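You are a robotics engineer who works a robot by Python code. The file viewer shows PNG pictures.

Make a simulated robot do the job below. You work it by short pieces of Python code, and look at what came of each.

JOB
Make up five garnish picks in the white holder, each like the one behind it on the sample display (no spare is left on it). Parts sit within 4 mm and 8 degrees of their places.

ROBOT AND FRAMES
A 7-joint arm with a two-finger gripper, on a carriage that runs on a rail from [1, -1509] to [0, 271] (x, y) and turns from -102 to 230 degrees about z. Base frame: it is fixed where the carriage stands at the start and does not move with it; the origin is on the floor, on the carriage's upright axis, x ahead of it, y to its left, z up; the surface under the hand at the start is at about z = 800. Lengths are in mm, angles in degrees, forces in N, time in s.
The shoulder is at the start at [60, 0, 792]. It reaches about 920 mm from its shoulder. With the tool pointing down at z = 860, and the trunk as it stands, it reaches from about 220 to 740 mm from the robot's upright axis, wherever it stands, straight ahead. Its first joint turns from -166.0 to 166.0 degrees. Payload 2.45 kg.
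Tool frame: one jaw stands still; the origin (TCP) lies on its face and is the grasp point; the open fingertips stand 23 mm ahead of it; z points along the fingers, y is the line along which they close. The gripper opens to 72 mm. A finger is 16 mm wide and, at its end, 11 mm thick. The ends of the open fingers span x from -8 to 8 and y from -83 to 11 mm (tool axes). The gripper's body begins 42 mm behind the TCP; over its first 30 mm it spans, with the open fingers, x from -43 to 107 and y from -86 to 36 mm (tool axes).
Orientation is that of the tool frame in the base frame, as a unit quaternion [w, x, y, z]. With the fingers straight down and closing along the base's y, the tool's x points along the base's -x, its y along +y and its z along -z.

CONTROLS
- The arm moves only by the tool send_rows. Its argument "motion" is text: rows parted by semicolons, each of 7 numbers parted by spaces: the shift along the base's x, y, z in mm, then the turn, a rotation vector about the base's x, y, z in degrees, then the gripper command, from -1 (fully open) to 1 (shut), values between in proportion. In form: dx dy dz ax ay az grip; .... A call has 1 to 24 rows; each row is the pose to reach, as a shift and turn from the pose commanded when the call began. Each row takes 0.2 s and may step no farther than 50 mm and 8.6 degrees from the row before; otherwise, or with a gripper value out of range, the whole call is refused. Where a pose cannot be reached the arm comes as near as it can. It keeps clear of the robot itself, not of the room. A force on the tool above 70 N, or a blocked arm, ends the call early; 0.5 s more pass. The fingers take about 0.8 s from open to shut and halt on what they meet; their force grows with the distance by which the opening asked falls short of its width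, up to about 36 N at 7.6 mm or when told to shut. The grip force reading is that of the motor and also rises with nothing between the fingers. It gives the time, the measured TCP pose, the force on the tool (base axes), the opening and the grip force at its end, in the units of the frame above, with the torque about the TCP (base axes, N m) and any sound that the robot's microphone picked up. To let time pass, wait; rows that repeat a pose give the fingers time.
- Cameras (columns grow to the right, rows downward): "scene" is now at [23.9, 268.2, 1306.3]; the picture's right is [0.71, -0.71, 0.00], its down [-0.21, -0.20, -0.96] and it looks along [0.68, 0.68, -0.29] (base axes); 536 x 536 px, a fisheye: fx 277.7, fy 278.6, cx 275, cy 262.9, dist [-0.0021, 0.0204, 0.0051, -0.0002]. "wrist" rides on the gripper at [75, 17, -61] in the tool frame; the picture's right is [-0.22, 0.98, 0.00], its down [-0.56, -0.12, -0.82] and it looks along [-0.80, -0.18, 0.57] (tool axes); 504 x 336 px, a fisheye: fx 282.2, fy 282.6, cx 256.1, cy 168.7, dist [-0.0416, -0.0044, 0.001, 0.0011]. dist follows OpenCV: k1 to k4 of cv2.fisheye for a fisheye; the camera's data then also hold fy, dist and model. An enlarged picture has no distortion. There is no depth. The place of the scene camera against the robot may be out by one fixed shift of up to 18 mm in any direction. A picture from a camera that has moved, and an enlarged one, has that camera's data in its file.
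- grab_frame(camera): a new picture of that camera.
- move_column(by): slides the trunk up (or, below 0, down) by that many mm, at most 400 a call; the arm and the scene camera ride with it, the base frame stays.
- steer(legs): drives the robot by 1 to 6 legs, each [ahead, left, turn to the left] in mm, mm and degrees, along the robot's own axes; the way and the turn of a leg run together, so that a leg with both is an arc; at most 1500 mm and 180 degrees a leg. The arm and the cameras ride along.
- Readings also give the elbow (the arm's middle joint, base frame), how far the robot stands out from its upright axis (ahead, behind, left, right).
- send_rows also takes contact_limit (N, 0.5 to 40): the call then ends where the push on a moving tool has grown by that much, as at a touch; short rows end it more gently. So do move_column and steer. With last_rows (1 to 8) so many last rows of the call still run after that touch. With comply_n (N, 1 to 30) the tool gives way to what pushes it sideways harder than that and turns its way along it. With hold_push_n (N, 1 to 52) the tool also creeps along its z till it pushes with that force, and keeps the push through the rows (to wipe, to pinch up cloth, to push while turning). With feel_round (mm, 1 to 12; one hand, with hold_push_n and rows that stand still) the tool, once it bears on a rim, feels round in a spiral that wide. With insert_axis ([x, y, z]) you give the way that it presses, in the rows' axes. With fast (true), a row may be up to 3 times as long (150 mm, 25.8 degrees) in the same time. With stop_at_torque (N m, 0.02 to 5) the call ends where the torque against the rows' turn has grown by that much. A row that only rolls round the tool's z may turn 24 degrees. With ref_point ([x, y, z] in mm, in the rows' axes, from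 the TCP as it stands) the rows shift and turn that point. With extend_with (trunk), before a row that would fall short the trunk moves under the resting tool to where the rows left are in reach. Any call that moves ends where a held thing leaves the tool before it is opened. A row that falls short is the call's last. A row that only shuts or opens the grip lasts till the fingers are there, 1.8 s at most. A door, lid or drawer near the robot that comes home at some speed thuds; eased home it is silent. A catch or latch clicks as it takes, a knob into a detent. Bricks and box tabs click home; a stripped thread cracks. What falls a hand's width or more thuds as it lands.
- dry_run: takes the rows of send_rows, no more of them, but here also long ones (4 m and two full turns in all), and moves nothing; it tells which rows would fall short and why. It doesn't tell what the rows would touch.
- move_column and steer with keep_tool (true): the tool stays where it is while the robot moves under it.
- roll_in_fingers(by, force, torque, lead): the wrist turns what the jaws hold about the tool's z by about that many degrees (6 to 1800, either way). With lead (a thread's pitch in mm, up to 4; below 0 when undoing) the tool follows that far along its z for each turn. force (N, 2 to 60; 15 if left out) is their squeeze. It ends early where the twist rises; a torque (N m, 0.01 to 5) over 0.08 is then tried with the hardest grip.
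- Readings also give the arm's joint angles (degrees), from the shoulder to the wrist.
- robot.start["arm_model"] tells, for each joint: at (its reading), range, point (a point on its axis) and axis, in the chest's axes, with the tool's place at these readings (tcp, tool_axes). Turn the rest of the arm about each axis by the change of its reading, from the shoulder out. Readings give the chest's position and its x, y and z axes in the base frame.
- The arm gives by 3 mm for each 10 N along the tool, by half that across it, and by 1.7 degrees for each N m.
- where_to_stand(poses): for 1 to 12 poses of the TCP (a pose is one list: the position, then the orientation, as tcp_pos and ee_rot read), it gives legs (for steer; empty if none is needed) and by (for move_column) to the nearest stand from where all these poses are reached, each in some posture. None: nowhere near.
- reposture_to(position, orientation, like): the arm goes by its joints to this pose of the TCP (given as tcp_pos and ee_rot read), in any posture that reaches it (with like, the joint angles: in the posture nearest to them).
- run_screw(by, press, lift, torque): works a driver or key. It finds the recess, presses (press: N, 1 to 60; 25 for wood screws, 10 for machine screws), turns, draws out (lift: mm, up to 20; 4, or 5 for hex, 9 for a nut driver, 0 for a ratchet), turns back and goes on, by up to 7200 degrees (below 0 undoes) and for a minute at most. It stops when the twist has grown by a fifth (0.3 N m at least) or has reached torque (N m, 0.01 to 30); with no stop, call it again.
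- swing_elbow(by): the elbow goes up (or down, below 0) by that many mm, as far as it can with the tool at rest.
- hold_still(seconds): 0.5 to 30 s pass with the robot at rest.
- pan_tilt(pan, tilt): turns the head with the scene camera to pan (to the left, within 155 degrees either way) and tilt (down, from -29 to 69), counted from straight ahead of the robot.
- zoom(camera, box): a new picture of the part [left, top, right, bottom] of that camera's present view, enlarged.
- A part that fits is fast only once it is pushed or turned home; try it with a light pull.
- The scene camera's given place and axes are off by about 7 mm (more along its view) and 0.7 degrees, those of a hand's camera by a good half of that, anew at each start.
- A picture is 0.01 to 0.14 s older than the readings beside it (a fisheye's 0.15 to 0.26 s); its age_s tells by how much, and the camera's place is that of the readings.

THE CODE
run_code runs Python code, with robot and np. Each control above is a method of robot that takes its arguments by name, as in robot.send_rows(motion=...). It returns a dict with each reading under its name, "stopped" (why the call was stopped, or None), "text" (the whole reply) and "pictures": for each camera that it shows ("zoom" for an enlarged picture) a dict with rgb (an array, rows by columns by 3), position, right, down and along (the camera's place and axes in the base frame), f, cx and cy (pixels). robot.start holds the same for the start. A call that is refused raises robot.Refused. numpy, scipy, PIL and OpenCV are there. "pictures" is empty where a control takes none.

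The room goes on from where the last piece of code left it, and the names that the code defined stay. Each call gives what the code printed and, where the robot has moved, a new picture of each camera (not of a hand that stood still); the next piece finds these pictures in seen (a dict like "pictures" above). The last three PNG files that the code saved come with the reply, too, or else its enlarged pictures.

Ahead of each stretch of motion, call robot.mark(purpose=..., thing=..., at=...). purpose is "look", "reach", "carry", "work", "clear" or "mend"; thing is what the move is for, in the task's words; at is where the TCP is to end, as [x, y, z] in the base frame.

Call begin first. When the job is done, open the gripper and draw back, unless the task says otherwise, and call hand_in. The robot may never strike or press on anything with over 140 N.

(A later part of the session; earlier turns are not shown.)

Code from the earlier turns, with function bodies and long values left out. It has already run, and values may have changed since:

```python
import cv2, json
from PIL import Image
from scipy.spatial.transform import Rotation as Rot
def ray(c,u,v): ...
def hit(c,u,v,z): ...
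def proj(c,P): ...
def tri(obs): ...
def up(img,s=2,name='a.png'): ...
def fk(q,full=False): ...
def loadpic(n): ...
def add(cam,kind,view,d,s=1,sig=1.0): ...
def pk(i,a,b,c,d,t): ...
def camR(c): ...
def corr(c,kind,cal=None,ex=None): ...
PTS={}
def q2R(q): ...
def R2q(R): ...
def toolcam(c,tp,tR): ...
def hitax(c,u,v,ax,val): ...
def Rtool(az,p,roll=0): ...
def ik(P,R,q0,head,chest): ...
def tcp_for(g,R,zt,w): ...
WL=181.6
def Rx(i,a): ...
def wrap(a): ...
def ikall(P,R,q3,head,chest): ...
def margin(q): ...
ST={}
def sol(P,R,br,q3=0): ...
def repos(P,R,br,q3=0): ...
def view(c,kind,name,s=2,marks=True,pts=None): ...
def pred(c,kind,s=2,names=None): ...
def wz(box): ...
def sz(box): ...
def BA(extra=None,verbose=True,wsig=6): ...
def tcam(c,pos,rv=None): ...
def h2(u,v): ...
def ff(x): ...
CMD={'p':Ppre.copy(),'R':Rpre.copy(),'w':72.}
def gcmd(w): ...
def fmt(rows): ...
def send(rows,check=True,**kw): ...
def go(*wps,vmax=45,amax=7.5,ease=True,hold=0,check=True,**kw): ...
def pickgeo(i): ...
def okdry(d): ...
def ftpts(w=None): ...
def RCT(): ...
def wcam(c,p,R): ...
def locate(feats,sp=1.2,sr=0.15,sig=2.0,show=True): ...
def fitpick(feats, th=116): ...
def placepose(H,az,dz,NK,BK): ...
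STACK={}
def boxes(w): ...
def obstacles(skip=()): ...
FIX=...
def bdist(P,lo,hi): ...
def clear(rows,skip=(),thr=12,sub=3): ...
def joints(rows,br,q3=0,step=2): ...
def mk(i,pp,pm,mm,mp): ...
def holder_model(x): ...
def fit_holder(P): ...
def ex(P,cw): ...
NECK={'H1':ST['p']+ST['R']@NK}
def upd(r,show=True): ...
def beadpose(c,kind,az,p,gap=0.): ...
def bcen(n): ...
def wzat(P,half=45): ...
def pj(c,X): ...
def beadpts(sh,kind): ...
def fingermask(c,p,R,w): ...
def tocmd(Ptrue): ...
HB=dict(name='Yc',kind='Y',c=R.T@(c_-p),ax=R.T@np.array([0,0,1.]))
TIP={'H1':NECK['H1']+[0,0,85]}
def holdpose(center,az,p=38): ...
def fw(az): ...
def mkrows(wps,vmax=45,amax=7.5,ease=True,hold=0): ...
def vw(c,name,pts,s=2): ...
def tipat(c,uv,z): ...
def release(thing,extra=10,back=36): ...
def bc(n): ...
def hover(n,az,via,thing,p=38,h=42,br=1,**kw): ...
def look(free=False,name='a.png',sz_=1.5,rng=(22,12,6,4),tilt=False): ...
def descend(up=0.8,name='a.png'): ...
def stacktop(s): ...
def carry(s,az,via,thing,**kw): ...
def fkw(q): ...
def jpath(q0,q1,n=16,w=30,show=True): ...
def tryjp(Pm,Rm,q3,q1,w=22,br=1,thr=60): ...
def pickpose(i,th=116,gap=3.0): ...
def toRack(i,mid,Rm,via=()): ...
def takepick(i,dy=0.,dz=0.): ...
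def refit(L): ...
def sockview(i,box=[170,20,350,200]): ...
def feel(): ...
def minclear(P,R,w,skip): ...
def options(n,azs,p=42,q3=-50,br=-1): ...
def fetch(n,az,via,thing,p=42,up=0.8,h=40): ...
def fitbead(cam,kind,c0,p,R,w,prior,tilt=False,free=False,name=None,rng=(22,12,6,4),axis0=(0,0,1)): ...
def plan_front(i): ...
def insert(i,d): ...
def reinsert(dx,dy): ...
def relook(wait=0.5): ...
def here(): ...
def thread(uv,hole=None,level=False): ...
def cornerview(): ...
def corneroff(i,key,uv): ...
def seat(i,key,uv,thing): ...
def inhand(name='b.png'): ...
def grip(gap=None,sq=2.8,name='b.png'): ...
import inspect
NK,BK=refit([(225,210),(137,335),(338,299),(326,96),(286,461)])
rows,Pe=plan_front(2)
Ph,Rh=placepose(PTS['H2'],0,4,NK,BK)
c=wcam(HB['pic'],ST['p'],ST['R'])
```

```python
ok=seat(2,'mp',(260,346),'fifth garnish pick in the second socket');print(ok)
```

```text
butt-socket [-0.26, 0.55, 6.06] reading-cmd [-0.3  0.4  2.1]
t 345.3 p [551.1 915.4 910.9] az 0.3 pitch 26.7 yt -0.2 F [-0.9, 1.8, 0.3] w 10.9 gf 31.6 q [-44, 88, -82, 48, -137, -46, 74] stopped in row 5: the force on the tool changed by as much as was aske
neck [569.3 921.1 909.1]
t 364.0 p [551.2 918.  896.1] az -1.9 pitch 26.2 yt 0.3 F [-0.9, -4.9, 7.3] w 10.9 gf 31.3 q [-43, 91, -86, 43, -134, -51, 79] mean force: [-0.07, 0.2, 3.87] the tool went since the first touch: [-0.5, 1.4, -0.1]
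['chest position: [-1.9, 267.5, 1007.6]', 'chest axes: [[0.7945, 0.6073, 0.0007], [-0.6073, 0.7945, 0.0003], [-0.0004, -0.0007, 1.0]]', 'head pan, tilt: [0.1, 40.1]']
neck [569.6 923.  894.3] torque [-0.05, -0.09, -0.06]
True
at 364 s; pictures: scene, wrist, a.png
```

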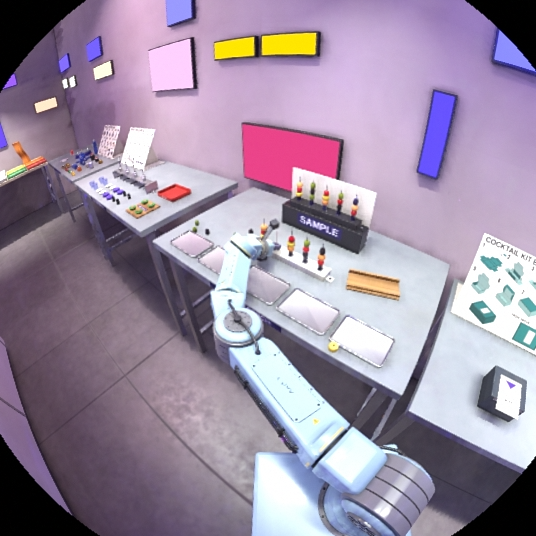

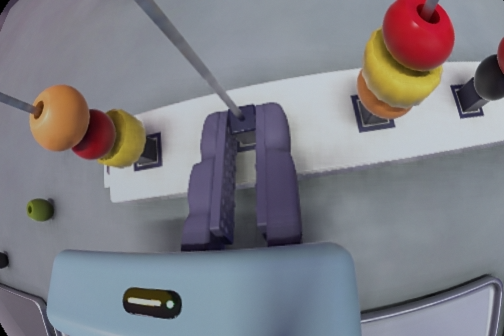

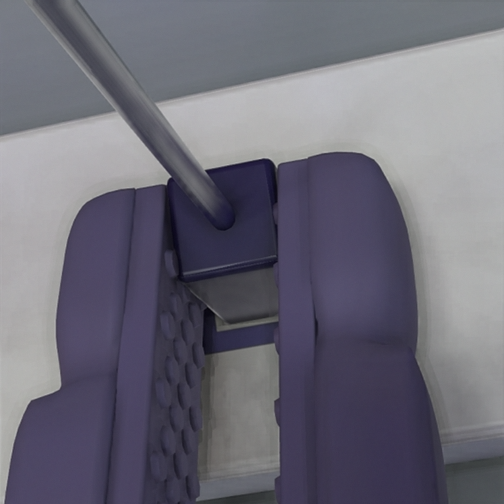

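```python
NECK['H2']=np.array([569.6,921.2,893.9]);TIP['H2']=NECK['H2']+[0,0,84.6];STACK['H2']=[]
CMD['p']=CMD['p']+[0,-1.5,0]
release('fifth garnish pick in the second socket',extra=11,back=38)
print(here())
a=sz([180,170,400,340]);Image.fromarray(a['rgb']).save('a.png')
```

```text
t 365.5 p [513.4 916.6 912.9] az -3.0 pitch 26.8 yt 0.0 F [0.7, 0.5, 0.0] w 21.3 gf 0.0 q [-49, 89, -85, 52, -134, -51, 77]
(array([513.4, 916.6, 912.9]), array([[ 0.4, -0.1,  0.9],
       [-0. , -1. , -0. ],
       [ 0.9,  0. , -0.5]]))
at 365 s; pictures: scene, wrist, a.png
```

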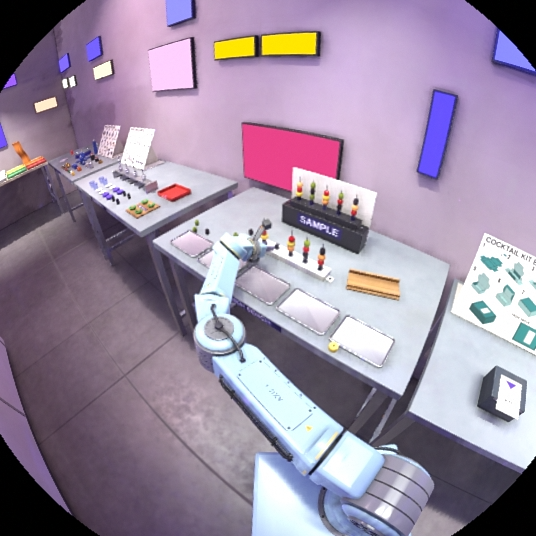

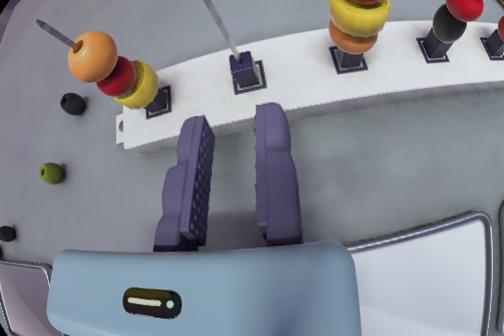

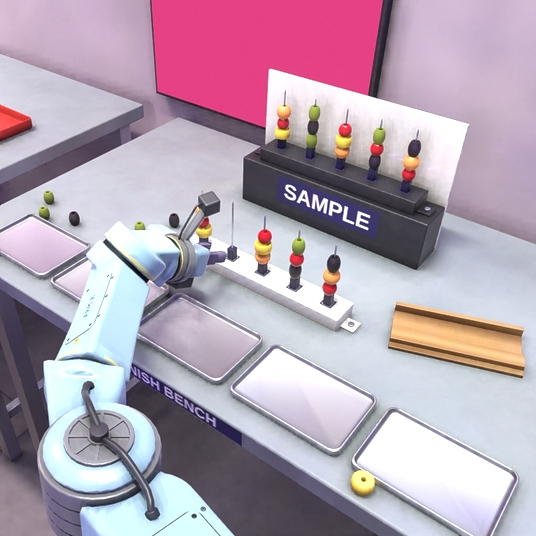

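```python
A1=sz([335,250,425,320]);Image.fromarray(A1['rgb']).save('a.png')
A2=sz([175,195,275,275]);Image.fromarray(A2['rgb']).save('b.png')
A3=sz([380,200,536,460]);Image.fromarray(A3['rgb']).save('c.png')
print(ST['r']['text'])
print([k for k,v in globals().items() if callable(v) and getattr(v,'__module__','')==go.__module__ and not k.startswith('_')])
```

```text
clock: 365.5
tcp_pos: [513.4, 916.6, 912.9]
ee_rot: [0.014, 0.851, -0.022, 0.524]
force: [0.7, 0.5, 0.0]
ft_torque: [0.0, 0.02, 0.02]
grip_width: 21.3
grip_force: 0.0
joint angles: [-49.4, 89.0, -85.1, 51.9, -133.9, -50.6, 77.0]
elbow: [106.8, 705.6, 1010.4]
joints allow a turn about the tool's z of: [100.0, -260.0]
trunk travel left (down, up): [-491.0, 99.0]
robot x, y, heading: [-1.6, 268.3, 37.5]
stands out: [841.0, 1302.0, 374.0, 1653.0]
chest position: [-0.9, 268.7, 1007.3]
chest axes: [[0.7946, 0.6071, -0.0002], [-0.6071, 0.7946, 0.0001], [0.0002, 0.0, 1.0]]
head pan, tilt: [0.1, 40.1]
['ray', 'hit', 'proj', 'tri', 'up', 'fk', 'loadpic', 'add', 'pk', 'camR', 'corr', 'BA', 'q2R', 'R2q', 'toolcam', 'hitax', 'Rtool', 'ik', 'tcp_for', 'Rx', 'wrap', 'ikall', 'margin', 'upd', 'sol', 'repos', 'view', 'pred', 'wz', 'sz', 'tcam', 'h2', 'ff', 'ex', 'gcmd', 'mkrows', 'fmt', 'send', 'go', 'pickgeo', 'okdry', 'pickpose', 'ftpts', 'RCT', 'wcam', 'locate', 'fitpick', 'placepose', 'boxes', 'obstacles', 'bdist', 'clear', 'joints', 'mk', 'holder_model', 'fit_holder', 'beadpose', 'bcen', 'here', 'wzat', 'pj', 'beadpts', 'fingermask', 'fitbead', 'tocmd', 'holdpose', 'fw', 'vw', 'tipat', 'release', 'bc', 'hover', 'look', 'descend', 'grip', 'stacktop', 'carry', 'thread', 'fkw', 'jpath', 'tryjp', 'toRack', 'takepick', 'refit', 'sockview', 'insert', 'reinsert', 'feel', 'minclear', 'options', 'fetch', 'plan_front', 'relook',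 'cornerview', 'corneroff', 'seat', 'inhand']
at 365 s; pictures: a.png, b.png, c.png
```

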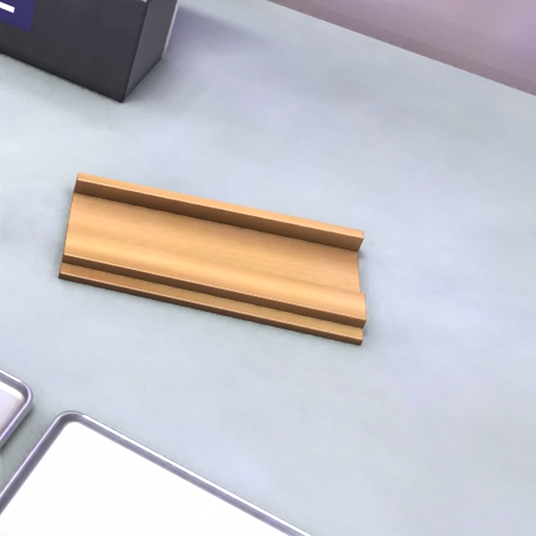

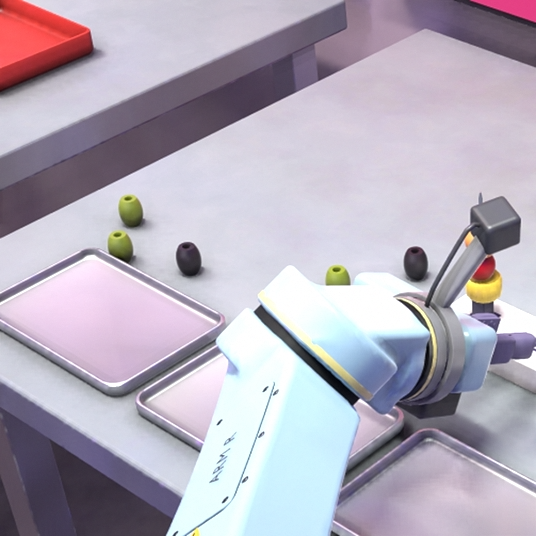

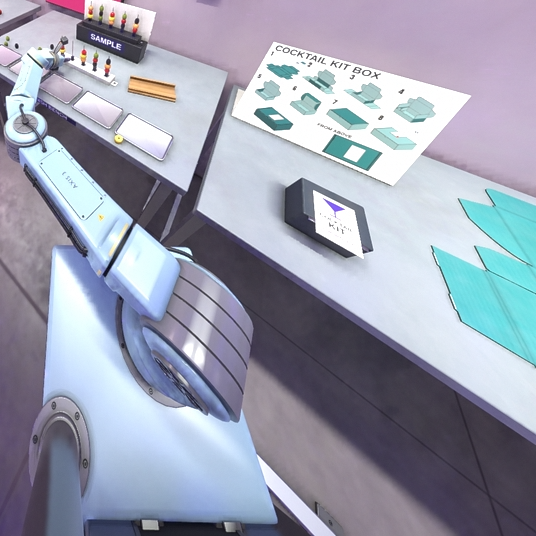

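```python
c=corr(A3,'s');print(c['position'])
bl=hit(c,232,116,800);br_=hit(c,393,186,800);print('poster bottom',bl,br_)
for z in (900,950,1000,1050,1100): print(z,hit(c,274,42,z),hit(c,471,95,z))
print('bench edge',hit(c,187,192,850.4),hit(c,228,71,850.4),'box bench',hit(c,197,210,800),hit(c,234,87,800))
print('card box',hit(c,284,186,840),hit(c,305,177,840))
c=corr(A1,'s')
for n,(u,v,z) in dict(bl=(78,173,867.6),bfl=(77,179,867.6),br=(363,231,867.6),bfr=(362,239,867.6),fl=(59,277,850.4),fr=(361,345,850.4)).items(): print(n,hit(c,u,v,z))
c=corr(A2,'s')
for n,(u,v) in dict(G4=(130,198),G3=(119,235),K4=(187,246),G2=(338,268),K3=(416,250)).items(): print(n,hit(c,u,v,875.8),PTS[n])
```

```text
[ -66.7  434.5 1468.2]
poster bottom [743.7 272.8 800. ] [ 745.9 -146.4  800. ]
900 [1275.2  211.7  900. ] [1282.7 -375.7  900. ]
950 [1157.1  231.3  950. ] [1164.  -304.5  950. ]
1000 [1039.   250.9 1000. ] [1045.2 -233.2 1000. ]
1050 [ 921.   270.5 1050. ] [ 926.5 -161.9 1050. ]
1100 [ 802.9  290.1 1100. ] [ 807.7  -90.6 1100. ]
bench edge [316.3 336.3 850.4] [960.3 342.  850.4] box bench [316.7 293.3 800. ] [934.2 293.2 800. ]
card box [507.2 127.5 840. ] [575.9  80.7 840. ]
bl [639.6 664.4 867.6]
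bfl [633.6 662.2 867.6]
br [701.6 496.8 867.6]
bfr [693.7 494.9 867.6]
fl [560.3 634.9 850.4]
fr [621.5 466.8 850.4]
G4 [ 509.9 1310.5  875.8] [ 513.3 1317.9  874.5]
G3 [ 468.1 1272.3  875.8] [ 473.3 1282.   873.3]
K4 [ 491.  1218.3  875.8] [ 495.7 1225.   874.4]
G2 [ 542.7 1104.8  875.8] [ 546.8 1111.1  873.6]
K3 [ 598.8 1075.3  875.8] [ 603.8 1080.8  874.1]
at 365 s; pictures: none, as the robot has not moved
```

```python
RKAZ=110.0
ru=np.array([np.cos(np.radians(RKAZ)),np.sin(np.radians(RKAZ)),0]);rv=np.array([ru[1],-ru[0],0]);rw=np.array([0,0,1.])
RKO=np.array([705.0,496.2,850.4])   # right end, back face, bench level
RKR=np.array([ru,-rv,rw]).T          # rack axes: along, towards its front, up (right-handed)
PHI=32.;EE=12.
def rackgrip(O=None,Rr=None,gap=0.,w=6.8):
    O=RKO if O is None else O;Rr=RKR if Rr is None else Rr
    az=np.degrees(np.arctan2(Rr[1,0],Rr[0,0]));R=Rtool(az,PHI)
    return O+Rr@np.array([EE,-gap,w])-R@np.array([-8,0,23.]),R
Pg,Rg=rackgrip();print(Pg,'wrist',Pg-WL*Rg[:,2])
RT=Rg.T@RKR;OT=Rg.T@(RKO-Pg)   # rack in tool frame
for q3 in (-85,-60,-30,0,30):
    o,e=ikall(Pg,Rg,q3,ST['head'],ST['chest']);print(q3,[x.round(0).astype(int).tolist() for x in o],round(e,1))
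def padpose(xy,naz,h=6.,s=8.,slope=8.5,gap=0.):
    """tool pose with the rack on edge behind an olive at xy; pushes along naz; far lower corner h above the bench; contact s from the far end"""
    n=np.array([np.cos(np.radians(naz)),np.sin(np.radians(naz)),0]);a=np.cross([0,0,1.],n);sl=np.radians(slope)
    u=a*np.cos(sl)-rw*np.sin(sl);f=np.cross(n,u);Rr=np.array([u,f,n]).T
    C=np.array([xy[0],xy[1],850.4+h])-n*(9.5+gap)+a*s
    R=Rr@RT.T;return C-R@(OT+RT@np.array([180,0,17.4])),R
for xy,naz in (((474,1280),-49),((496,1225),-67),((547,1111),-88),((535,1020),-104),((512,945),-90)):
    P,R=padpose(xy,naz);W=P-WL*R[:,2];print(xy,'tcp',P.round(0),'wrist',W.round(0),'R',np.hypot(W[0]+1,W[1]-268).round(1),'az',np.degrees(np.arctan2(W[1]-268,W[0]+1)).round(1))
    for q3 in (-85,-40,0):
        o,e=ikall(P,R,q3,72,np.array([-1,268.5,925]));print('   ',q3,[x.round(0).astype(int).tolist() for x in o],round(e,1))
```

```text
[706.1 493.1 876.2] wrist [758.8 348.4 972.4]
-85 [[17, 91, -85, 39, 35, -168, -38], [17, 91, -85, 39, 58, 168, -15]] 0.0
-60 [[19, 84, -60, 39, -13, -144, -65], [19, 84, -60, 39, 53, 144, 1]] 0.0
-30 [[25, 78, -30, 39, -55, -124, -80], [25, 78, -30, 39, 38, 124, 13]] 0.0
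0 [[34, 75, 0, 39, -90, -109, -84], [34, 75, 0, 39, 19, 109, 25]] 0.0
30 [[42, 78, 30, 39, -123, -100, -80], [42, 78, 30, 39, -4, 100, 38]] 0.0
(474, 1280) tcp [ 343. 1167.  883.] wrist [291. 995. 906.] R 783.0 az 68.1
    -85 [[-10, 90, -85, 32, -9, -27, 21], [-10, 90, -85, 32, 158, 27, -173]] 0.0
    -40 [[-5, 80, -40, 32, -20, -22, -17], [-5, 80, -40, 32, 149, 22, 152]] 0.0
    0 [[4, 77, 0, 32, -20, -15, -59], [4, 77, 0, 32, 152, 15, 114]] 0.0
(496, 1225) tcp [ 336. 1158.  883.] wrist [ 233. 1010.  906.] R 778.4 az 72.5
    -85 [[-16, 90, -85, 36, -58, -6, 61], [-16, 90, -85, 36, 119, 6, -121]] 0.0
    -40 [[-11, 79, -40, 36, 67, -12, -104], [-11, 79, -40, 36, -119, 12, 70]] 0.0
    0 [[0, 75, 0, 36, 58, -25, -126], [0, 75, 0, 36, -135, 25, 41]] 0.0
(547, 1111) tcp [ 374. 1106.  883.] wrist [ 225. 1005.  906.] R 770.5 az 72.9
    -85 [[-19, 90, -85, 42, -164, -19, 176], [-19, 90, -85, 42, 6, 19, -14]] 0.0
    -40 [[-13, 77, -40, 42, 115, -30, -138], [-13, 77, -40, 42, -81, 30, 27]] 0.0
    0 [[-1, 73, 0, 42, 84, -48, -133], [-1, 73, 0, 42, -121, 48, 22]] 0.0
(535, 1020) tcp [ 367. 1063.  883.] wrist [ 196. 1006.  906.] R 764.3 az 75.1
    -85 [[-23, 90, -85, 45, -166, -37, -171], [-23, 90, -85, 45, -5, 37, -10]] 0.0
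    -40 [[-16, 76, -40, 45, 131, -48, -139], [-16, 76, -40, 45, -74, 48, 15]] 0.0
    0 [[-3, 72, 0, 45, 100, -67, -130], [-3, 72, 0, 45, -117, 67, 13]] 0.0
(512, 945) tcp [339. 946. 883.] wrist [186. 850. 906.] R 611.3 az 72.1
    -85 [[-41, 88, -85, 95, -6, -16, 16], [-41, 88, -85, 95, 166, 16, -172]] 0.0
    -40 [[-25, 58, -40, 95, 64, -43, -76], [-25, 58, -40, 95, -139, 43, 81]] 0.0
    0 [[0, 51, 0, 95, 67, -68, -92], [0, 51, 0, 95, -150, 68, 51]] 0.0
at 365 s; pictures: none, as the robot has not moved
```

```python
FIX['poster']=([790,-150,800],[930,274,1050]);FIX['poster2']=([744,-150,800],[800,274,885])
Ph=Pg-Rg[:,2]*22+[0,0,10]+Rg[:,1]*3
wps=[(np.array([470,890,950]),Rtool(3,28),21),(np.array([450,720,995]),Rtool(35,30),21),(np.array([540,550,995]),Rtool(72,32),20),(np.array([680,470,950]),Rtool(102,PHI),18),(Ph,Rg,16)]
rows=mkrows(wps,vmax=48,amax=8.2,hold=2);print(len(rows))
clear(rows,thr=60)
print(robot.dry_run(motion=fmt(rows[:24]))['text'])
print([ (r[0]-WL*r[1][:,2]).round(0).astype(int).tolist() for r in rows[::2]])
```

```text
20
clearance {('fix', 'H2'): (35.5, 0), ('fix', 'holder'): (32.7, 0), ('fix', 'table'): (28.5, 19), ('mov', 'H2'): (35.1, 0), ('mov', 'holder'): (32.1, 0), ('mov', 'table'): (28.5, 19), ('block', 'rimR2'): (58.4, 0), ('block', 'rimR3'): (58.0, 0), ('block', 'rimN3'): (58.2, 0), ('cube', 'table'): (33.2, 17), ('cube', 'rimR2'): (39.5, 0), ('cube', 'rimF2'): (39.4, 0), ('cube', 'rimR3'): (47.9, 0), ('cube', 'rimN3'): (47.2, 0), ('ring', 'rimF2'): (54.8, 0), ('ring', 'rimN3'): (53.7, 0), ('wrist', 'rimN3'): (60.0, 0), ('fix', 'H3b'): (39.6, 0), ('wrist', 'poster'): (0.0, 15), ('block', 'table'): (51.9, 19), ('ring', 'table'): (50.8, 17)}
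every row is in reach
[[339, 909, 1007], [308, 834, 1045], [312, 710, 1069], [343, 595, 1087], [414, 495, 1089], [490, 406, 1091], [604, 355, 1068], [717, 320, 1041], [762, 330, 1000], [768, 332, 994]]
at 365 s; pictures: scene, wrist
```

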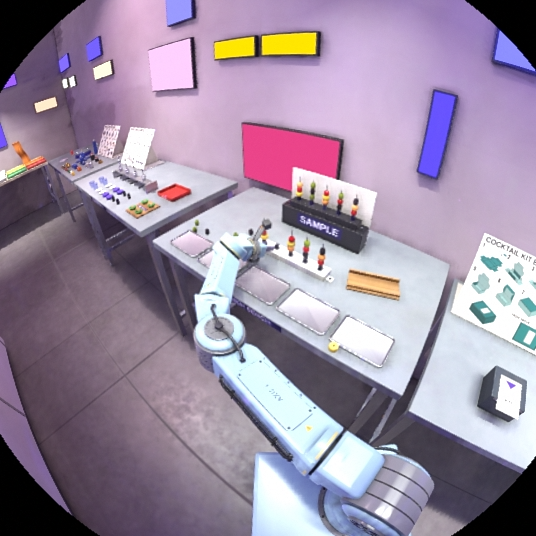

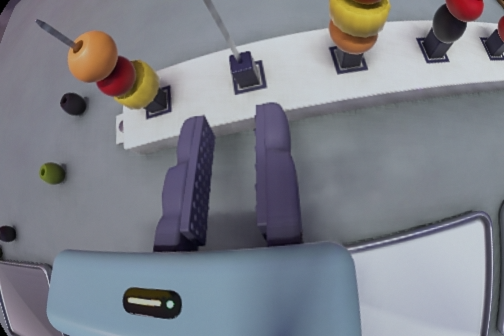

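```python
del FIX['poster'],FIX['poster2']
for k in range(10):
    FIX['post%d'%k]=([744+17*k-4,-150,800+25.5*k],[744+17*(k+1)+4,274,800+25.5*(k+1)])
Ph=Pg-Rg[:,2]*14+[0,0,13]+Rg[:,1]*3
wps=[(np.array([470,890,950]),Rtool(3,28),21),(np.array([450,720,995]),Rtool(35,30),21),(np.array([540,555,995]),Rtool(72,32),20),(np.array([675,485,950]),Rtool(102,PHI),18),(Ph,Rg,16)]
rows=mkrows(wps,vmax=46,amax=8.0,hold=2);print(len(rows));clear(rows,thr=45)
robot.mark(purpose='reach',thing='empty pick rack, to draw the out-of-reach olives nearer with it',at=Pg.tolist())
send(rows)
B1=wz([130,0,380,200]);Image.fromarray(B1['rgb']).save('a.png')
B2=sz([335,240,425,320]);Image.fromarray(B2['rgb']).save('b.png')
```

```text
20
clearance {('fix', 'H2'): (35.4, 0), ('fix', 'holder'): (32.7, 0), ('mov', 'H2'): (35.0, 0), ('mov', 'holder'): (32.0, 0), ('cube', 'rimR2'): (39.4, 0), ('cube', 'rimF2'): (39.4, 0), ('fix', 'H3b'): (39.5, 0), ('wrist', 'post6'): (13.9, 19), ('fix', 'table'): (27.2, 17), ('mov', 'table'): (27.2, 17), ('wrist', 'post5'): (27.6, 17), ('wrist', 'post7'): (23.9, 19), ('cube', 'table'): (32.0, 19)}
t 371.4 p [712.4 485.9 894.9] az 108.5 pitch 32.2 yt -0.1 F [0.6, 0.0, 0.7] w 16.4 gf 0.1 q [46, 79, 45, 38, -137, -98, -74] mean force: [0.12, 0.15, 0.18]
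at 371 s; pictures: scene, wrist, a.png, b.png
```

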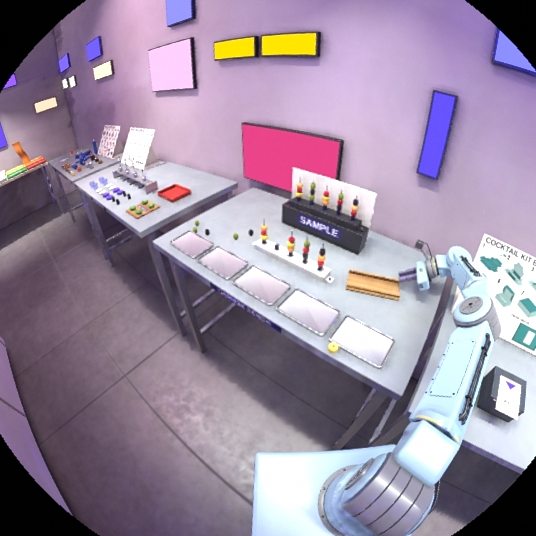

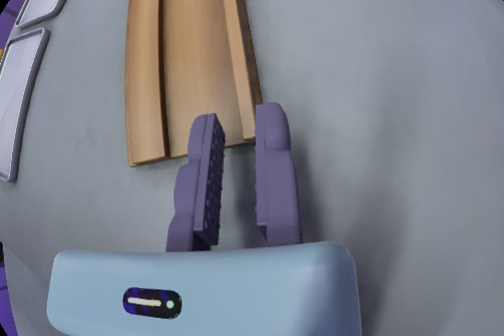

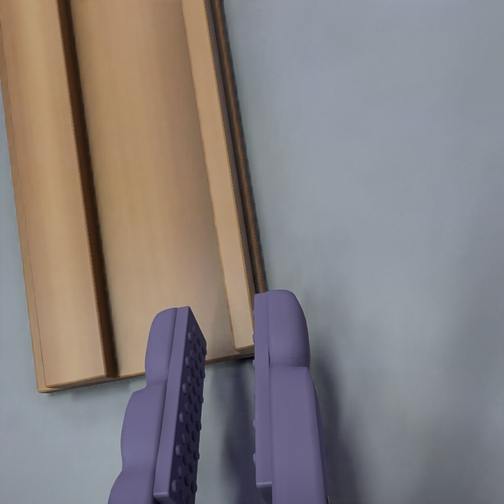

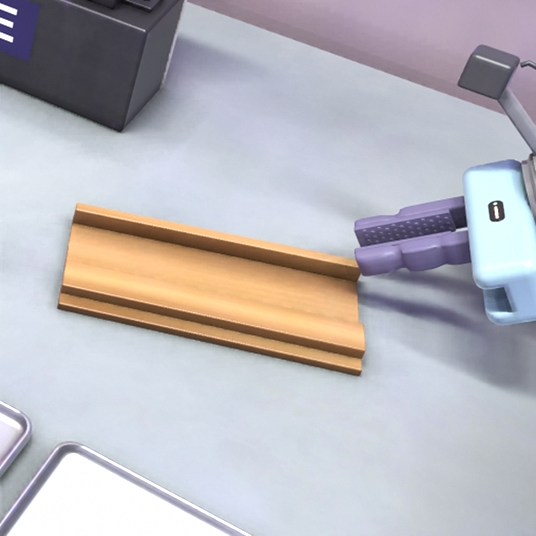

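```python
B3=wz([215,85,299,169]);Image.fromarray(cv2.resize(np.ascontiguousarray(B3['rgb']),None,fx=2,fy=2,interpolation=cv2.INTER_CUBIC)).save('a.png')
B4=wz([200,0,284,84]);Image.fromarray(cv2.resize(np.ascontiguousarray(B4['rgb']),None,fx=2,fy=2,interpolation=cv2.INTER_CUBIC)).save('b.png')
B5=wz([115,110,199,194]);Image.fromarray(cv2.resize(np.ascontiguousarray(B5['rgb']),None,fx=2,fy=2,interpolation=cv2.INTER_CUBIC)).save('c.png')
PH0=(ST['p'].copy(),ST['R'].copy())
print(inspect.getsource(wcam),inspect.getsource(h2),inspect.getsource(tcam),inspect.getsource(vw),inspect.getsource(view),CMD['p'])
```

```text
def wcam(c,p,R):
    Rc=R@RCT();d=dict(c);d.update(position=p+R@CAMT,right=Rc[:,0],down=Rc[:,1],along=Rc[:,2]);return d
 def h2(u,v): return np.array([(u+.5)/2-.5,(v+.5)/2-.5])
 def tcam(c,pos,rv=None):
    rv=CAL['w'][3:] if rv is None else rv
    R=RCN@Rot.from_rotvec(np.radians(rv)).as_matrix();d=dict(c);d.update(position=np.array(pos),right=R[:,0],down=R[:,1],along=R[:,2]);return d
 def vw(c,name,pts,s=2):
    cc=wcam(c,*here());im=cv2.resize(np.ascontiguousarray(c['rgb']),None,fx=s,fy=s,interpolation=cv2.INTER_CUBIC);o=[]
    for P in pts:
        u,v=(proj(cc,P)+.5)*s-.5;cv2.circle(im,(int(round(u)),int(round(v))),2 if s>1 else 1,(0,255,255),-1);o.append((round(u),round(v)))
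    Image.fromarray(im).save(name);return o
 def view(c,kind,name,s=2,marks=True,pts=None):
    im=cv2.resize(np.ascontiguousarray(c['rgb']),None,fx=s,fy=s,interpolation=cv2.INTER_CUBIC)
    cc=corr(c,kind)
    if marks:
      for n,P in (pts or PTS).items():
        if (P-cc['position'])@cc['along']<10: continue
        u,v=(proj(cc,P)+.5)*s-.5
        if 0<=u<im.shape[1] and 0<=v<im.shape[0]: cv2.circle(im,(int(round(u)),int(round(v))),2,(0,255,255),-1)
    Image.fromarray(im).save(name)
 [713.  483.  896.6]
at 371 s; pictures: a.png, b.png, c.png
```

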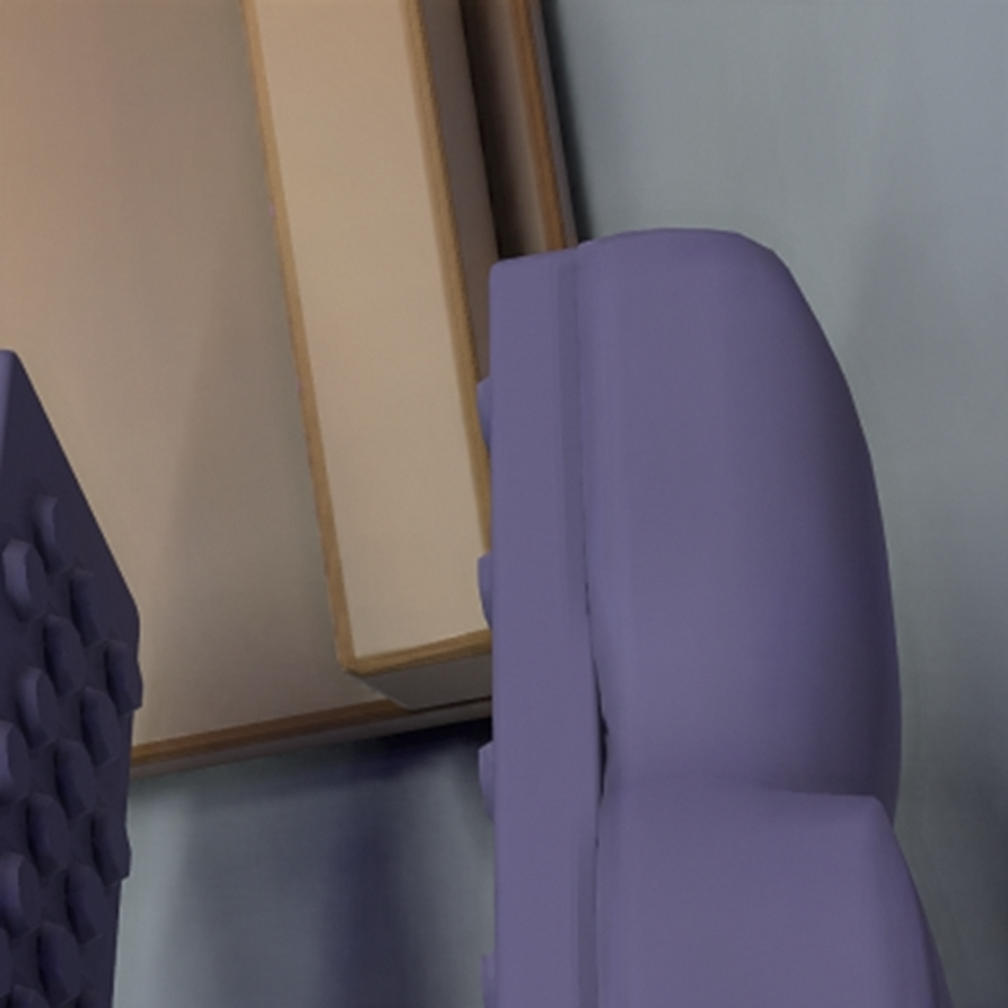

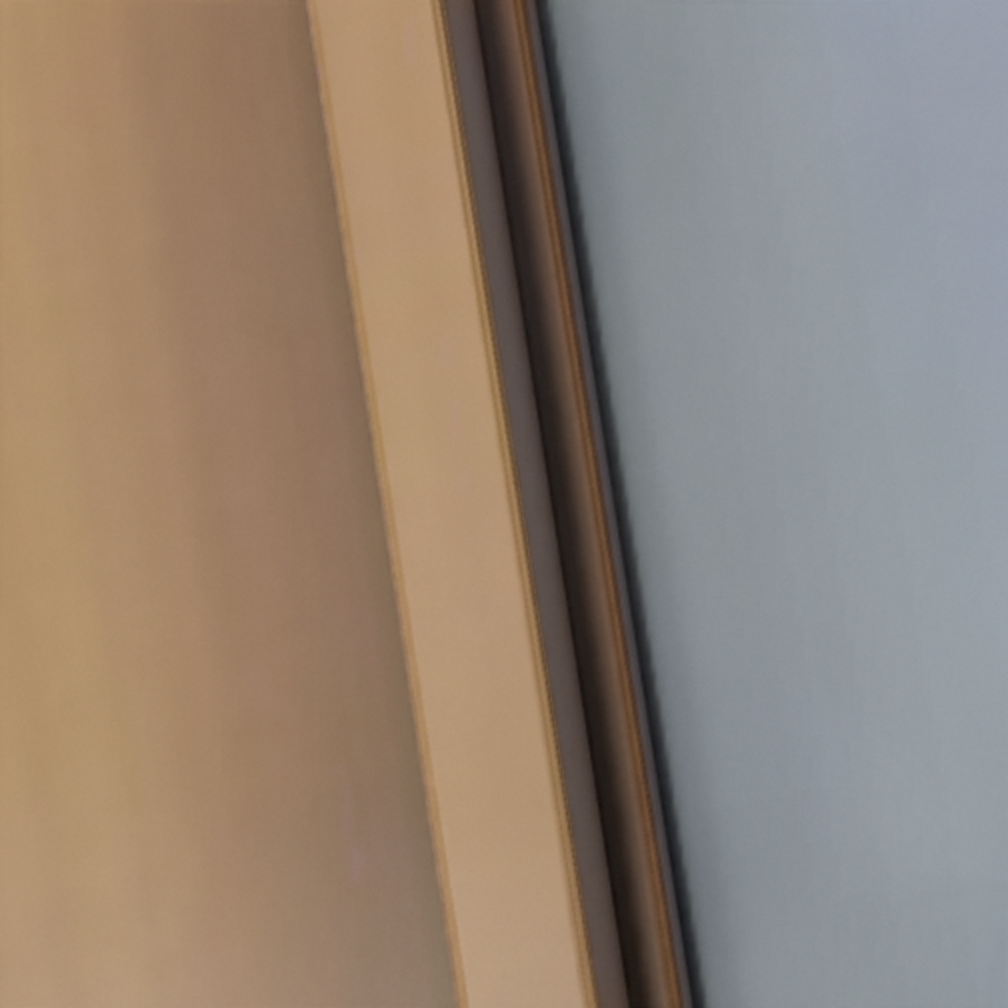

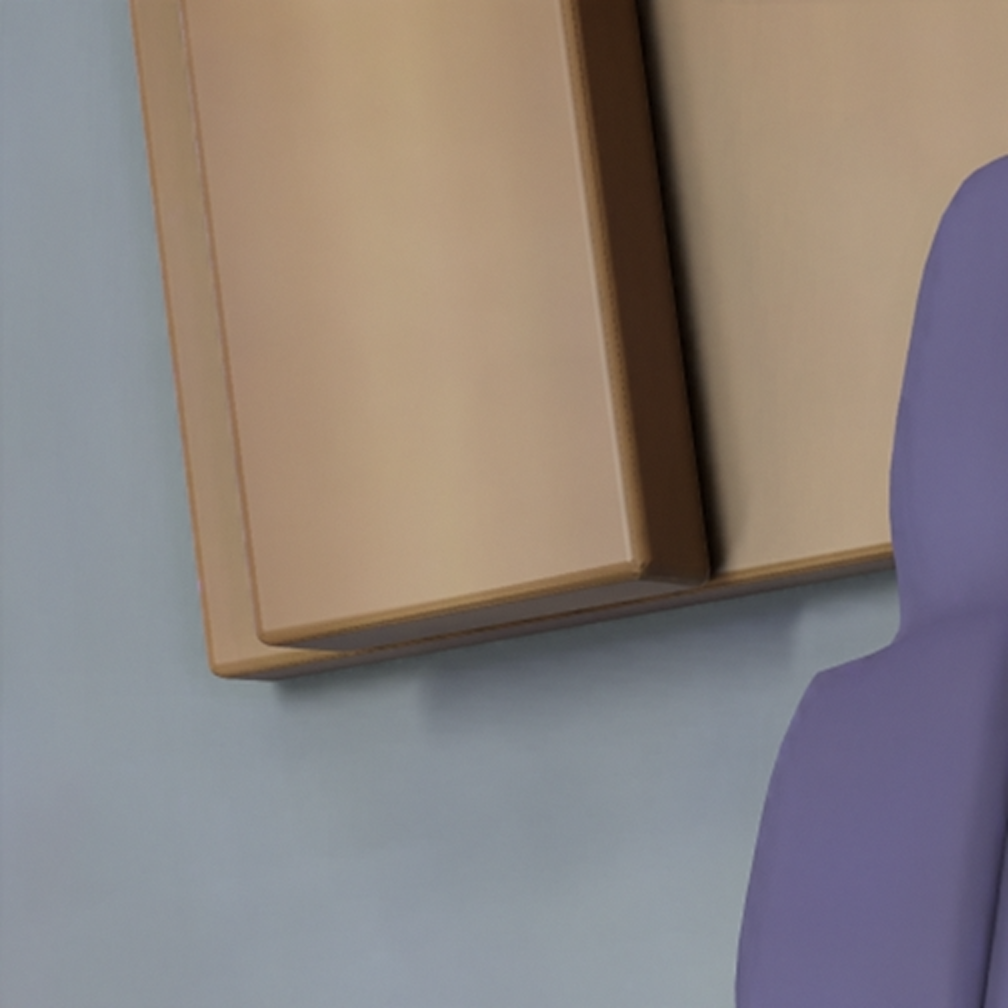

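```python
def rk(c,u,v,w): 
    P=hit(wcam(c,*PH0),*h2(u,v),850.4+w);return (RKR.T@(P-RKO)).round(1).tolist()
for w in (16,17):
  print('w',w)
  print('ridge top front edge',rk(B3,340,671,w),rk(B3,243,0,w),rk(B4,305,0,w))
  print('ridge top back edge',rk(B3,475,370,w),rk(B3,424,0,w),rk(B4,444,0,w))
for w in (4,5,6):
  print('w',w)
  print('ridge foot',rk(B3,408,708,w),'back foot',rk(B3,498,257,w),rk(B3,461,0,w),rk(B4,476,0,w))
  print('base back edge',rk(B3,568,248,w),rk(B3,530,0,w),rk(B4,527,0,w))
  print('base front corner',rk(B5,213,675,w),rk(B5,131,0,w),'front ridge foot',rk(B5,710,580,w))
print('base bottom',rk(B5,272,680,0),rk(B3,579,240,0),rk(B4,538,0,0))
for w in (12,13): print('front ridge top',rk(B5,260,641,w),rk(B5,648,574,w))
```

```text
w 16
ridge top front edge [1.8, 8.0, 16.0] [31.8, 7.9, 16.0] [92.1, 8.4, 16.0]
ridge top back edge [13.6, 0.2, 16.0] [30.0, -0.0, 16.0] [89.7, 0.4, 16.0]
w 17
ridge top front edge [1.6, 7.8, 17.0] [31.4, 7.7, 17.0] [91.3, 8.2, 17.0]
ridge top back edge [13.3, 0.0, 17.0] [29.6, -0.2, 17.0] [88.9, 0.2, 17.0]
w 4
ridge foot [1.6, 7.6, 4.0] back foot [21.9, 0.2, 4.0] [34.3, 0.1, 4.0] [99.0, 0.3, 4.0]
base back edge [21.6, -3.1, 4.0] [33.6, -3.1, 4.0] [98.1, -2.9, 4.0]
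base front corner [1.3, 87.2, 4.0] [42.5, 87.4, 4.0] front ridge foot [1.7, 55.0, 4.0]
w 5
ridge foot [1.4, 7.4, 5.0] back foot [21.6, 0.0, 5.0] [33.9, -0.1, 5.0] [98.2, 0.1, 5.0]
base back edge [21.3, -3.3, 5.0] [33.2, -3.3, 5.0] [97.3, -3.0, 5.0]
base front corner [1.2, 86.4, 5.0] [42.0, 86.7, 5.0] front ridge foot [1.5, 54.5, 5.0]
w 6
ridge foot [1.3, 7.2, 6.0] back foot [21.3, -0.1, 6.0] [33.5, -0.2, 6.0] [97.4, -0.0, 6.0]
base back edge [21.0, -3.4, 6.0] [32.8, -3.4, 6.0] [96.4, -3.1, 6.0]
base front corner [1.0, 85.7, 6.0] [41.6, 85.9, 6.0] front ridge foot [1.3, 54.0, 6.0]
base bottom [1.0, 86.2, 0.0] [23.1, -3.2, 0.0] [101.1, -3.0, 0.0]
front ridge top [1.4, 78.2, 12.0] [1.3, 54.5, 12.0]
front ridge top [1.3, 77.5, 13.0] [1.1, 53.9, 13.0]
at 371 s; pictures: none, as the robot has not moved
```

```python
RKO=RKO+ru*1.3
Pg,Rg=rackgrip();RT=Rg.T@RKR;OT=Rg.T@(RKO-Pg)
P1=rackgrip(gap=2.0,w=7.2)[0]
dP=CMD['p']-ST['p'];dR=Rot.from_euler('z',1.0,degrees=True).as_matrix()
print(dP)
go((P1+dP*[1,.5,.5],dR@Rg,15),vmax=8,hold=2,contact_limit=3)
def ingrip():
    p,R=ST['p'],ST['R'];c=RKR.T@(p+R@np.array([-8,0,23.])-RKO);print('finger corner in rack',c.round(2),'turn',np.degrees(Rot.from_matrix(R@Rg.T).as_rotvec()).round(2));return c
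ingrip()
B3=wz([190,50,310,170]);Image.fromarray(B3['rgb']).save('a.png')
```

```text
[ 0.6 -2.9  1.7]
t 373.4 p [707.6 495.2 875.3] az 109.6 pitch 32.0 yt -0.2 F [0.4, -0.6, 0.8] w 15.3 gf 0.0 q [46, 80, 44, 39, -138, -97, -76] mean force: [-0.49, 0.35, 3.95] stopped in row 7: the force on the tool changed by as much as was aske
finger corner in rack [12.1 -2.1  5.9] turn [-0.1  0.2 -0.4]
at 373 s; pictures: scene, wrist, a.png
```

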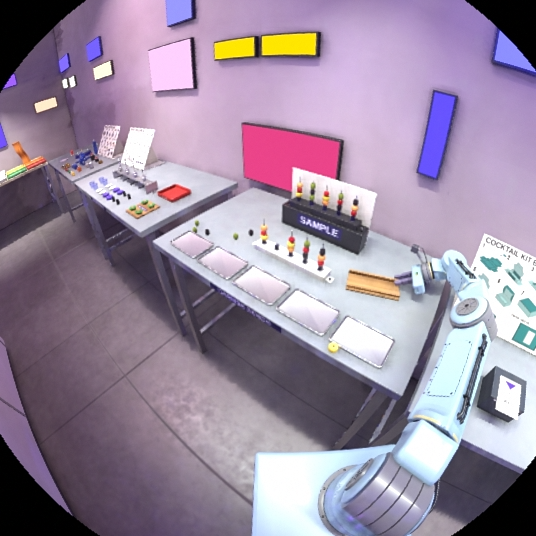

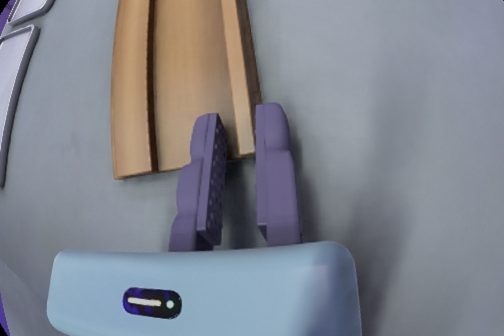

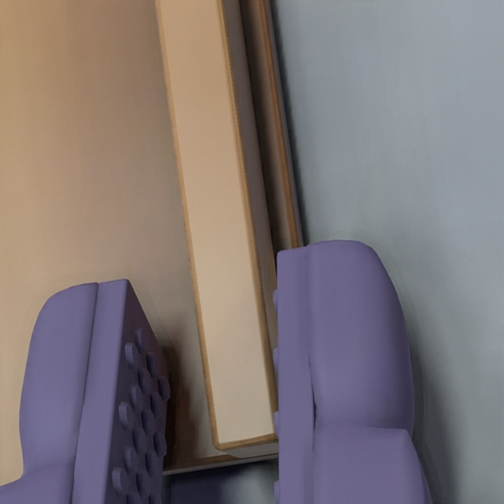

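```python
P0=CMD['p']+[0,0,.8];R0=CMD['R']
r=send([(P0-rv*d,R0,15) for d in (.5,1.2,1.8,2.4,2.9,3.4,3.9,3.9,3.9)],contact_limit=2.5,check=False)
ingrip();print(r['ft_torque'])
B6=wz([190,50,310,170]);Image.fromarray(B6['rgb']).save('a.png')
```

```text
t 375.4 p [704.4 492.8 875.2] az 109.6 pitch 32.0 yt -0.2 F [0.2, 0.8, 1.0] w 15.3 gf 0.1 q [46, 80, 44, 41, -138, -96, -77] mean force: [-0.1, 0.17, -0.15]
finger corner in rack [11.   1.7  5.8] turn [-0.1  0.2 -0.4]
[0.0, -0.01, -0.02]
at 375 s; pictures: scene, wrist, a.png
```

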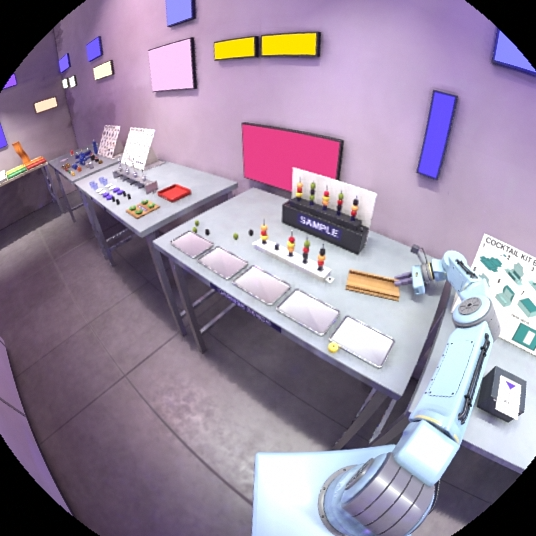

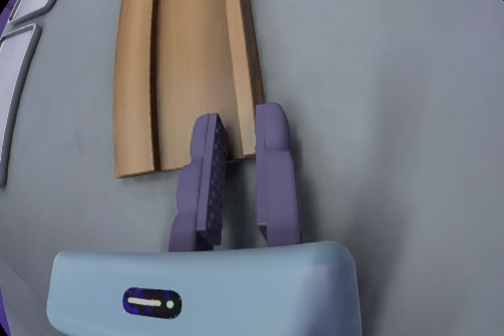

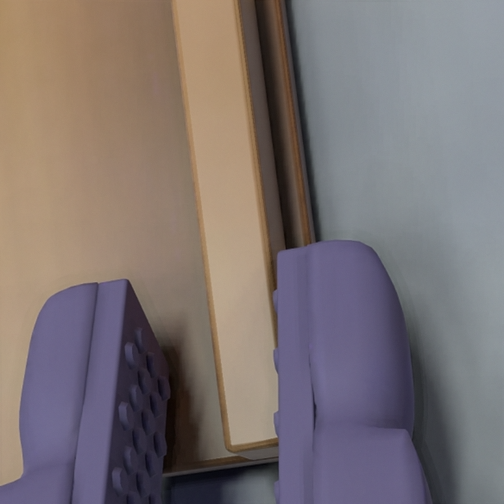

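```python
P0=CMD['p']+[0,0,.5];R0=CMD['R']
send([(P0,R0,11),(P0,R0,-5),(P0,R0,-5),(P0,R0,-5)] if gcmd(-5)<=1 else [(P0,R0,11),(P0,R0,0),(P0,R0,0),(P0,R0,0)],check=False)
ingrip();GP=(ST['p'].copy(),ST['R'].copy());B7=wz([130,0,380,200])
robot.mark(purpose='carry',thing='empty pick rack, as a paddle for the far olives',at=(P0+[0,0,14]).tolist())
r=send([(P0+[0,0,z],R0,CMD['w']) for z in (1.5,4,8,12,14,14,14,14)],check=False);print(r['ft_torque'],CMD['w'],gcmd(CMD['w']))
B8=wz([130,0,380,200]);Image.fromarray(np.hstack([B7['rgb'],B8['rgb']])).save('a.png')
B9=sz([335,240,425,320]);Image.fromarray(B9['rgb']).save('b.png')
```

```text
t 376.8 p [704.7 492.8 876.9] az 109.6 pitch 32.0 yt -0.2 F [0.3, -0.1, 1.5] w 7.9 gf 35.7 q [46, 80, 44, 41, -138, -96, -77] mean force: [-0.77, 0.1, 1.48]
finger corner in rack [10.9  1.4  7.5] turn [-0.1  0.2 -0.4]
t 378.5 p [706.2 492.5 889.9] az 109.5 pitch 32.3 yt -0.1 F [0.6, -0.2, -0.8] w 7.9 gf 35.9 q [46, 78, 44, 41, -137, -96, -76] mean force: [0.01, -0.16, -0.84]
[-0.05, -0.07, 0.02] -5 1.0
at 379 s; pictures: scene, wrist, a.png, b.png
```

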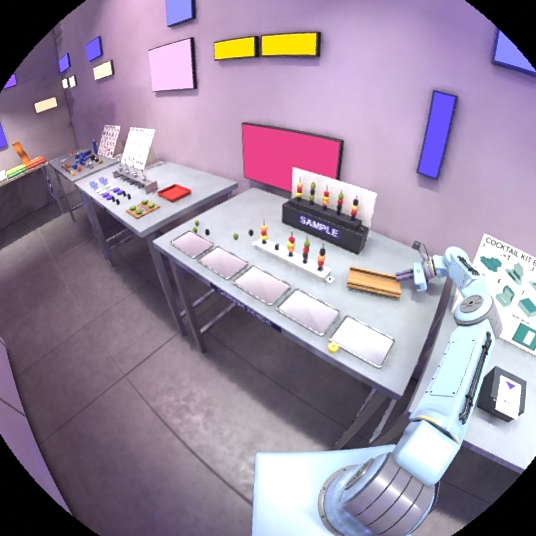

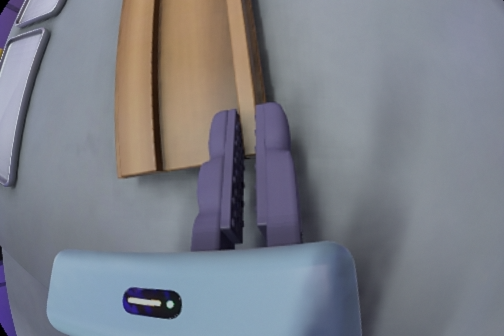

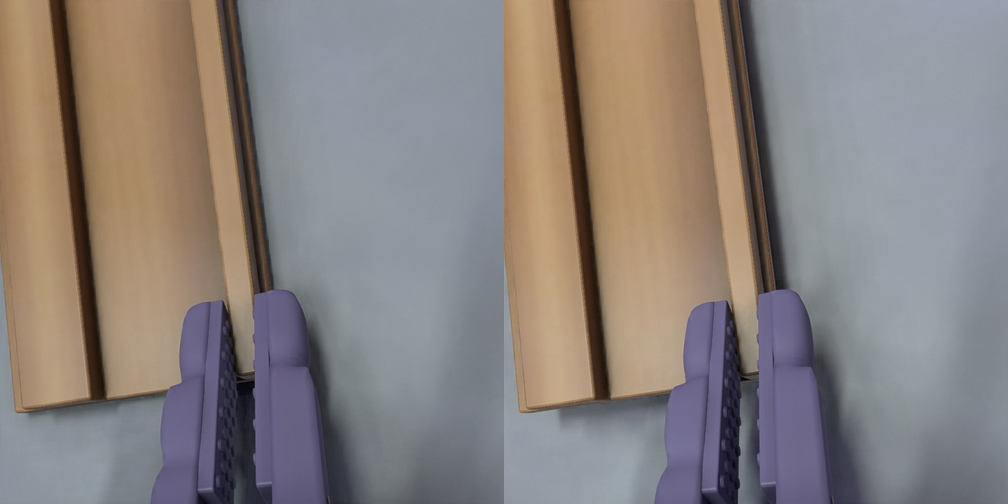

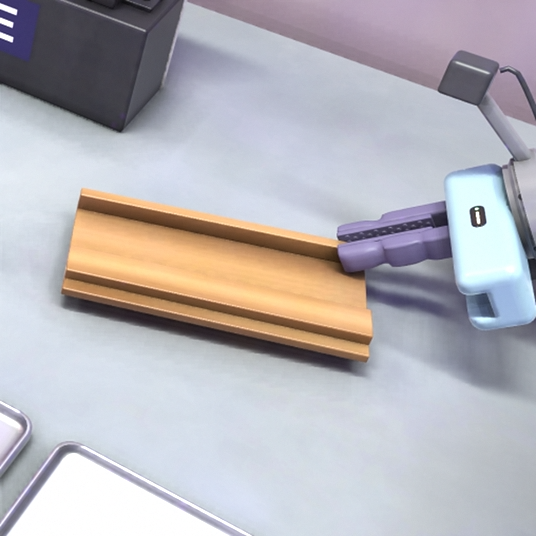

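```python
a_=np.radians(109.6);ru=np.array([np.cos(a_),np.sin(a_),0]);rv=np.array([ru[1],-ru[0],0])
RKR0,RKO0=RKR.copy(),RKO.copy()
RKR=np.array([ru,-rv,rw]).T;RKO=RKO0+RKR0[:,1]*1.4
RT=GP[1].T@RKR;OT=GP[1].T@(RKO-GP[0]);print(OT,RT)
RW=16.8
def padpose(xy,naz,h=5.,s=8.,slope=14.,gap=0.):
    """tool pose with the rack on edge behind an olive at xy; pushes along naz; lowest far corner h above the bench; contact s from the far end"""
    n=np.array([np.cos(np.radians(naz)),np.sin(np.radians(naz)),0]);a=np.cross([0,0,1.],n);sl=np.radians(slope)
    u=a*np.cos(sl)-rw*np.sin(sl);f=np.cross(n,u);Rr=np.array([u,f,n]).T
    C=np.array([xy[0],xy[1],850.4+h])-n*(9.5+gap)+a*s
    R=Rr@RT.T;return C-R@(OT+RT@np.array([180,-3.2,RW])),R
RBOX={'base':([0,-3.2,0],[180,86.5,6]),'bar':([0,0,6],[180,8,RW]),'ridge':([0,54.5,6],[180,78,12.6])}
def rclear(rows,skip=(),thr=25,sub=3):
    ob=obstacles(skip);OP=np.array([o[1] for o in ob]);OR=np.array([o[2] for o in ob]);res={};prev=(CMD['p'],CMD['R'])
    for k,r in enumerate(rows):
        for t in np.arange(1,sub+1)/sub:
            p=prev[0]+(r[0]-prev[0])*t;R=Rot.from_rotvec(t*Rot.from_matrix(r[1]@prev[1].T).as_rotvec()).as_matrix()@prev[1]
            O=p+R@OT;Rr=R@RT;Q=(OP-O)@Rr
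            for bn,(lo,hi) in RBOX.items():
                d=bdist(Q,lo,hi)-OR
                for i in np.where(d<thr)[0]:
                    if d[i]<res.get(ob[i][0],(thr,))[0]: res[ob[i][0]]=(round(float(d[i]),1),k,bn)
                g=np.array(np.meshgrid(np.linspace(lo[0],hi[0],46),np.linspace(lo[1],hi[1],4),[lo[2],hi[2]])).reshape(3,-1).T@Rr.T+O
                for fn,(l2,h2_) in FIX.items():
                    if fn in skip: continue
                    d=bdist(g,l2,h2_).min()
                    if d<res.get(fn,(thr,))[0]: res[fn]=(round(float(d),1),k,bn)
        prev=r
    print('rack clearance',res)
W=-5
Rtr=padpose((0,0),-62)[1];print('travel tool az,pitch',np.degrees(np.arctan2(Rtr[1,2],Rtr[0,2])),np.degrees(np.arcsin(-Rtr[2,2])))
wps=[(np.array([692,492,930]),Rtool(108,29,3),W),(np.array([620,490,1005]),Rtool(97,20,35),W),(np.array([505,530,1050]),Rtool(78,13,72),W),(np.array([420,580,1060]),Rtr,W)]
rows=mkrows(wps,vmax=36,amax=7,hold=1);print(len(rows));clear(rows,thr=45);rclear(rows,thr=70)
print(robot.dry_run(motion=fmt(rows))['text']);joints(rows,-1,20,3)
```

```text
[-20.1   0.1  17.8] [[ 0.5 -0.   0.8]
 [-0.  -1.  -0. ]
 [ 0.8  0.  -0.5]]
travel tool az,pitch 60.77809609053713 11.73060902657703
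22
clearance {('fix', 'table'): (25.2, 0), ('mov', 'table'): (25.4, 0), ('cube', 'table'): (29.5, 0), ('wrist', 'post5'): (30.4, 0), ('wrist', 'post6'): (26.8, 0), ('wrist', 'post7'): (39.1, 0)}
rack clearance {'holder': (55.5, 0, 'base'), 'table': (17.7, 0, 'base'), 'H5b': (67.6, 3, 'base'), 'H5': (62.1, 21, 'base')}
every row is in reach
0 [  41.   72.   20.   45. -111. -100.  -83.] 0.0
3 [  44.   61.   20.   64. -105.  -93.  -78.] 0.0
6 [ 47.  51.  20.  81. -98. -85. -69.] 0.0
9 [ 48.  42.  20.  98. -86. -78. -65.] 0.0
12 [ 47.  33.  20. 114. -71. -73. -61.] 0.0
15 [ 43.  25.  20. 129. -51. -69. -58.] 0.0
18 [ 34.  19.  20. 140. -27. -68. -55.] 0.0
21 [ 32.  18.  20. 142. -22. -68. -54.] 0.0
21 [ 32.  18.  20. 142. -22. -68. -54.] 0.0
at 379 s; pictures: scene, wrist
```

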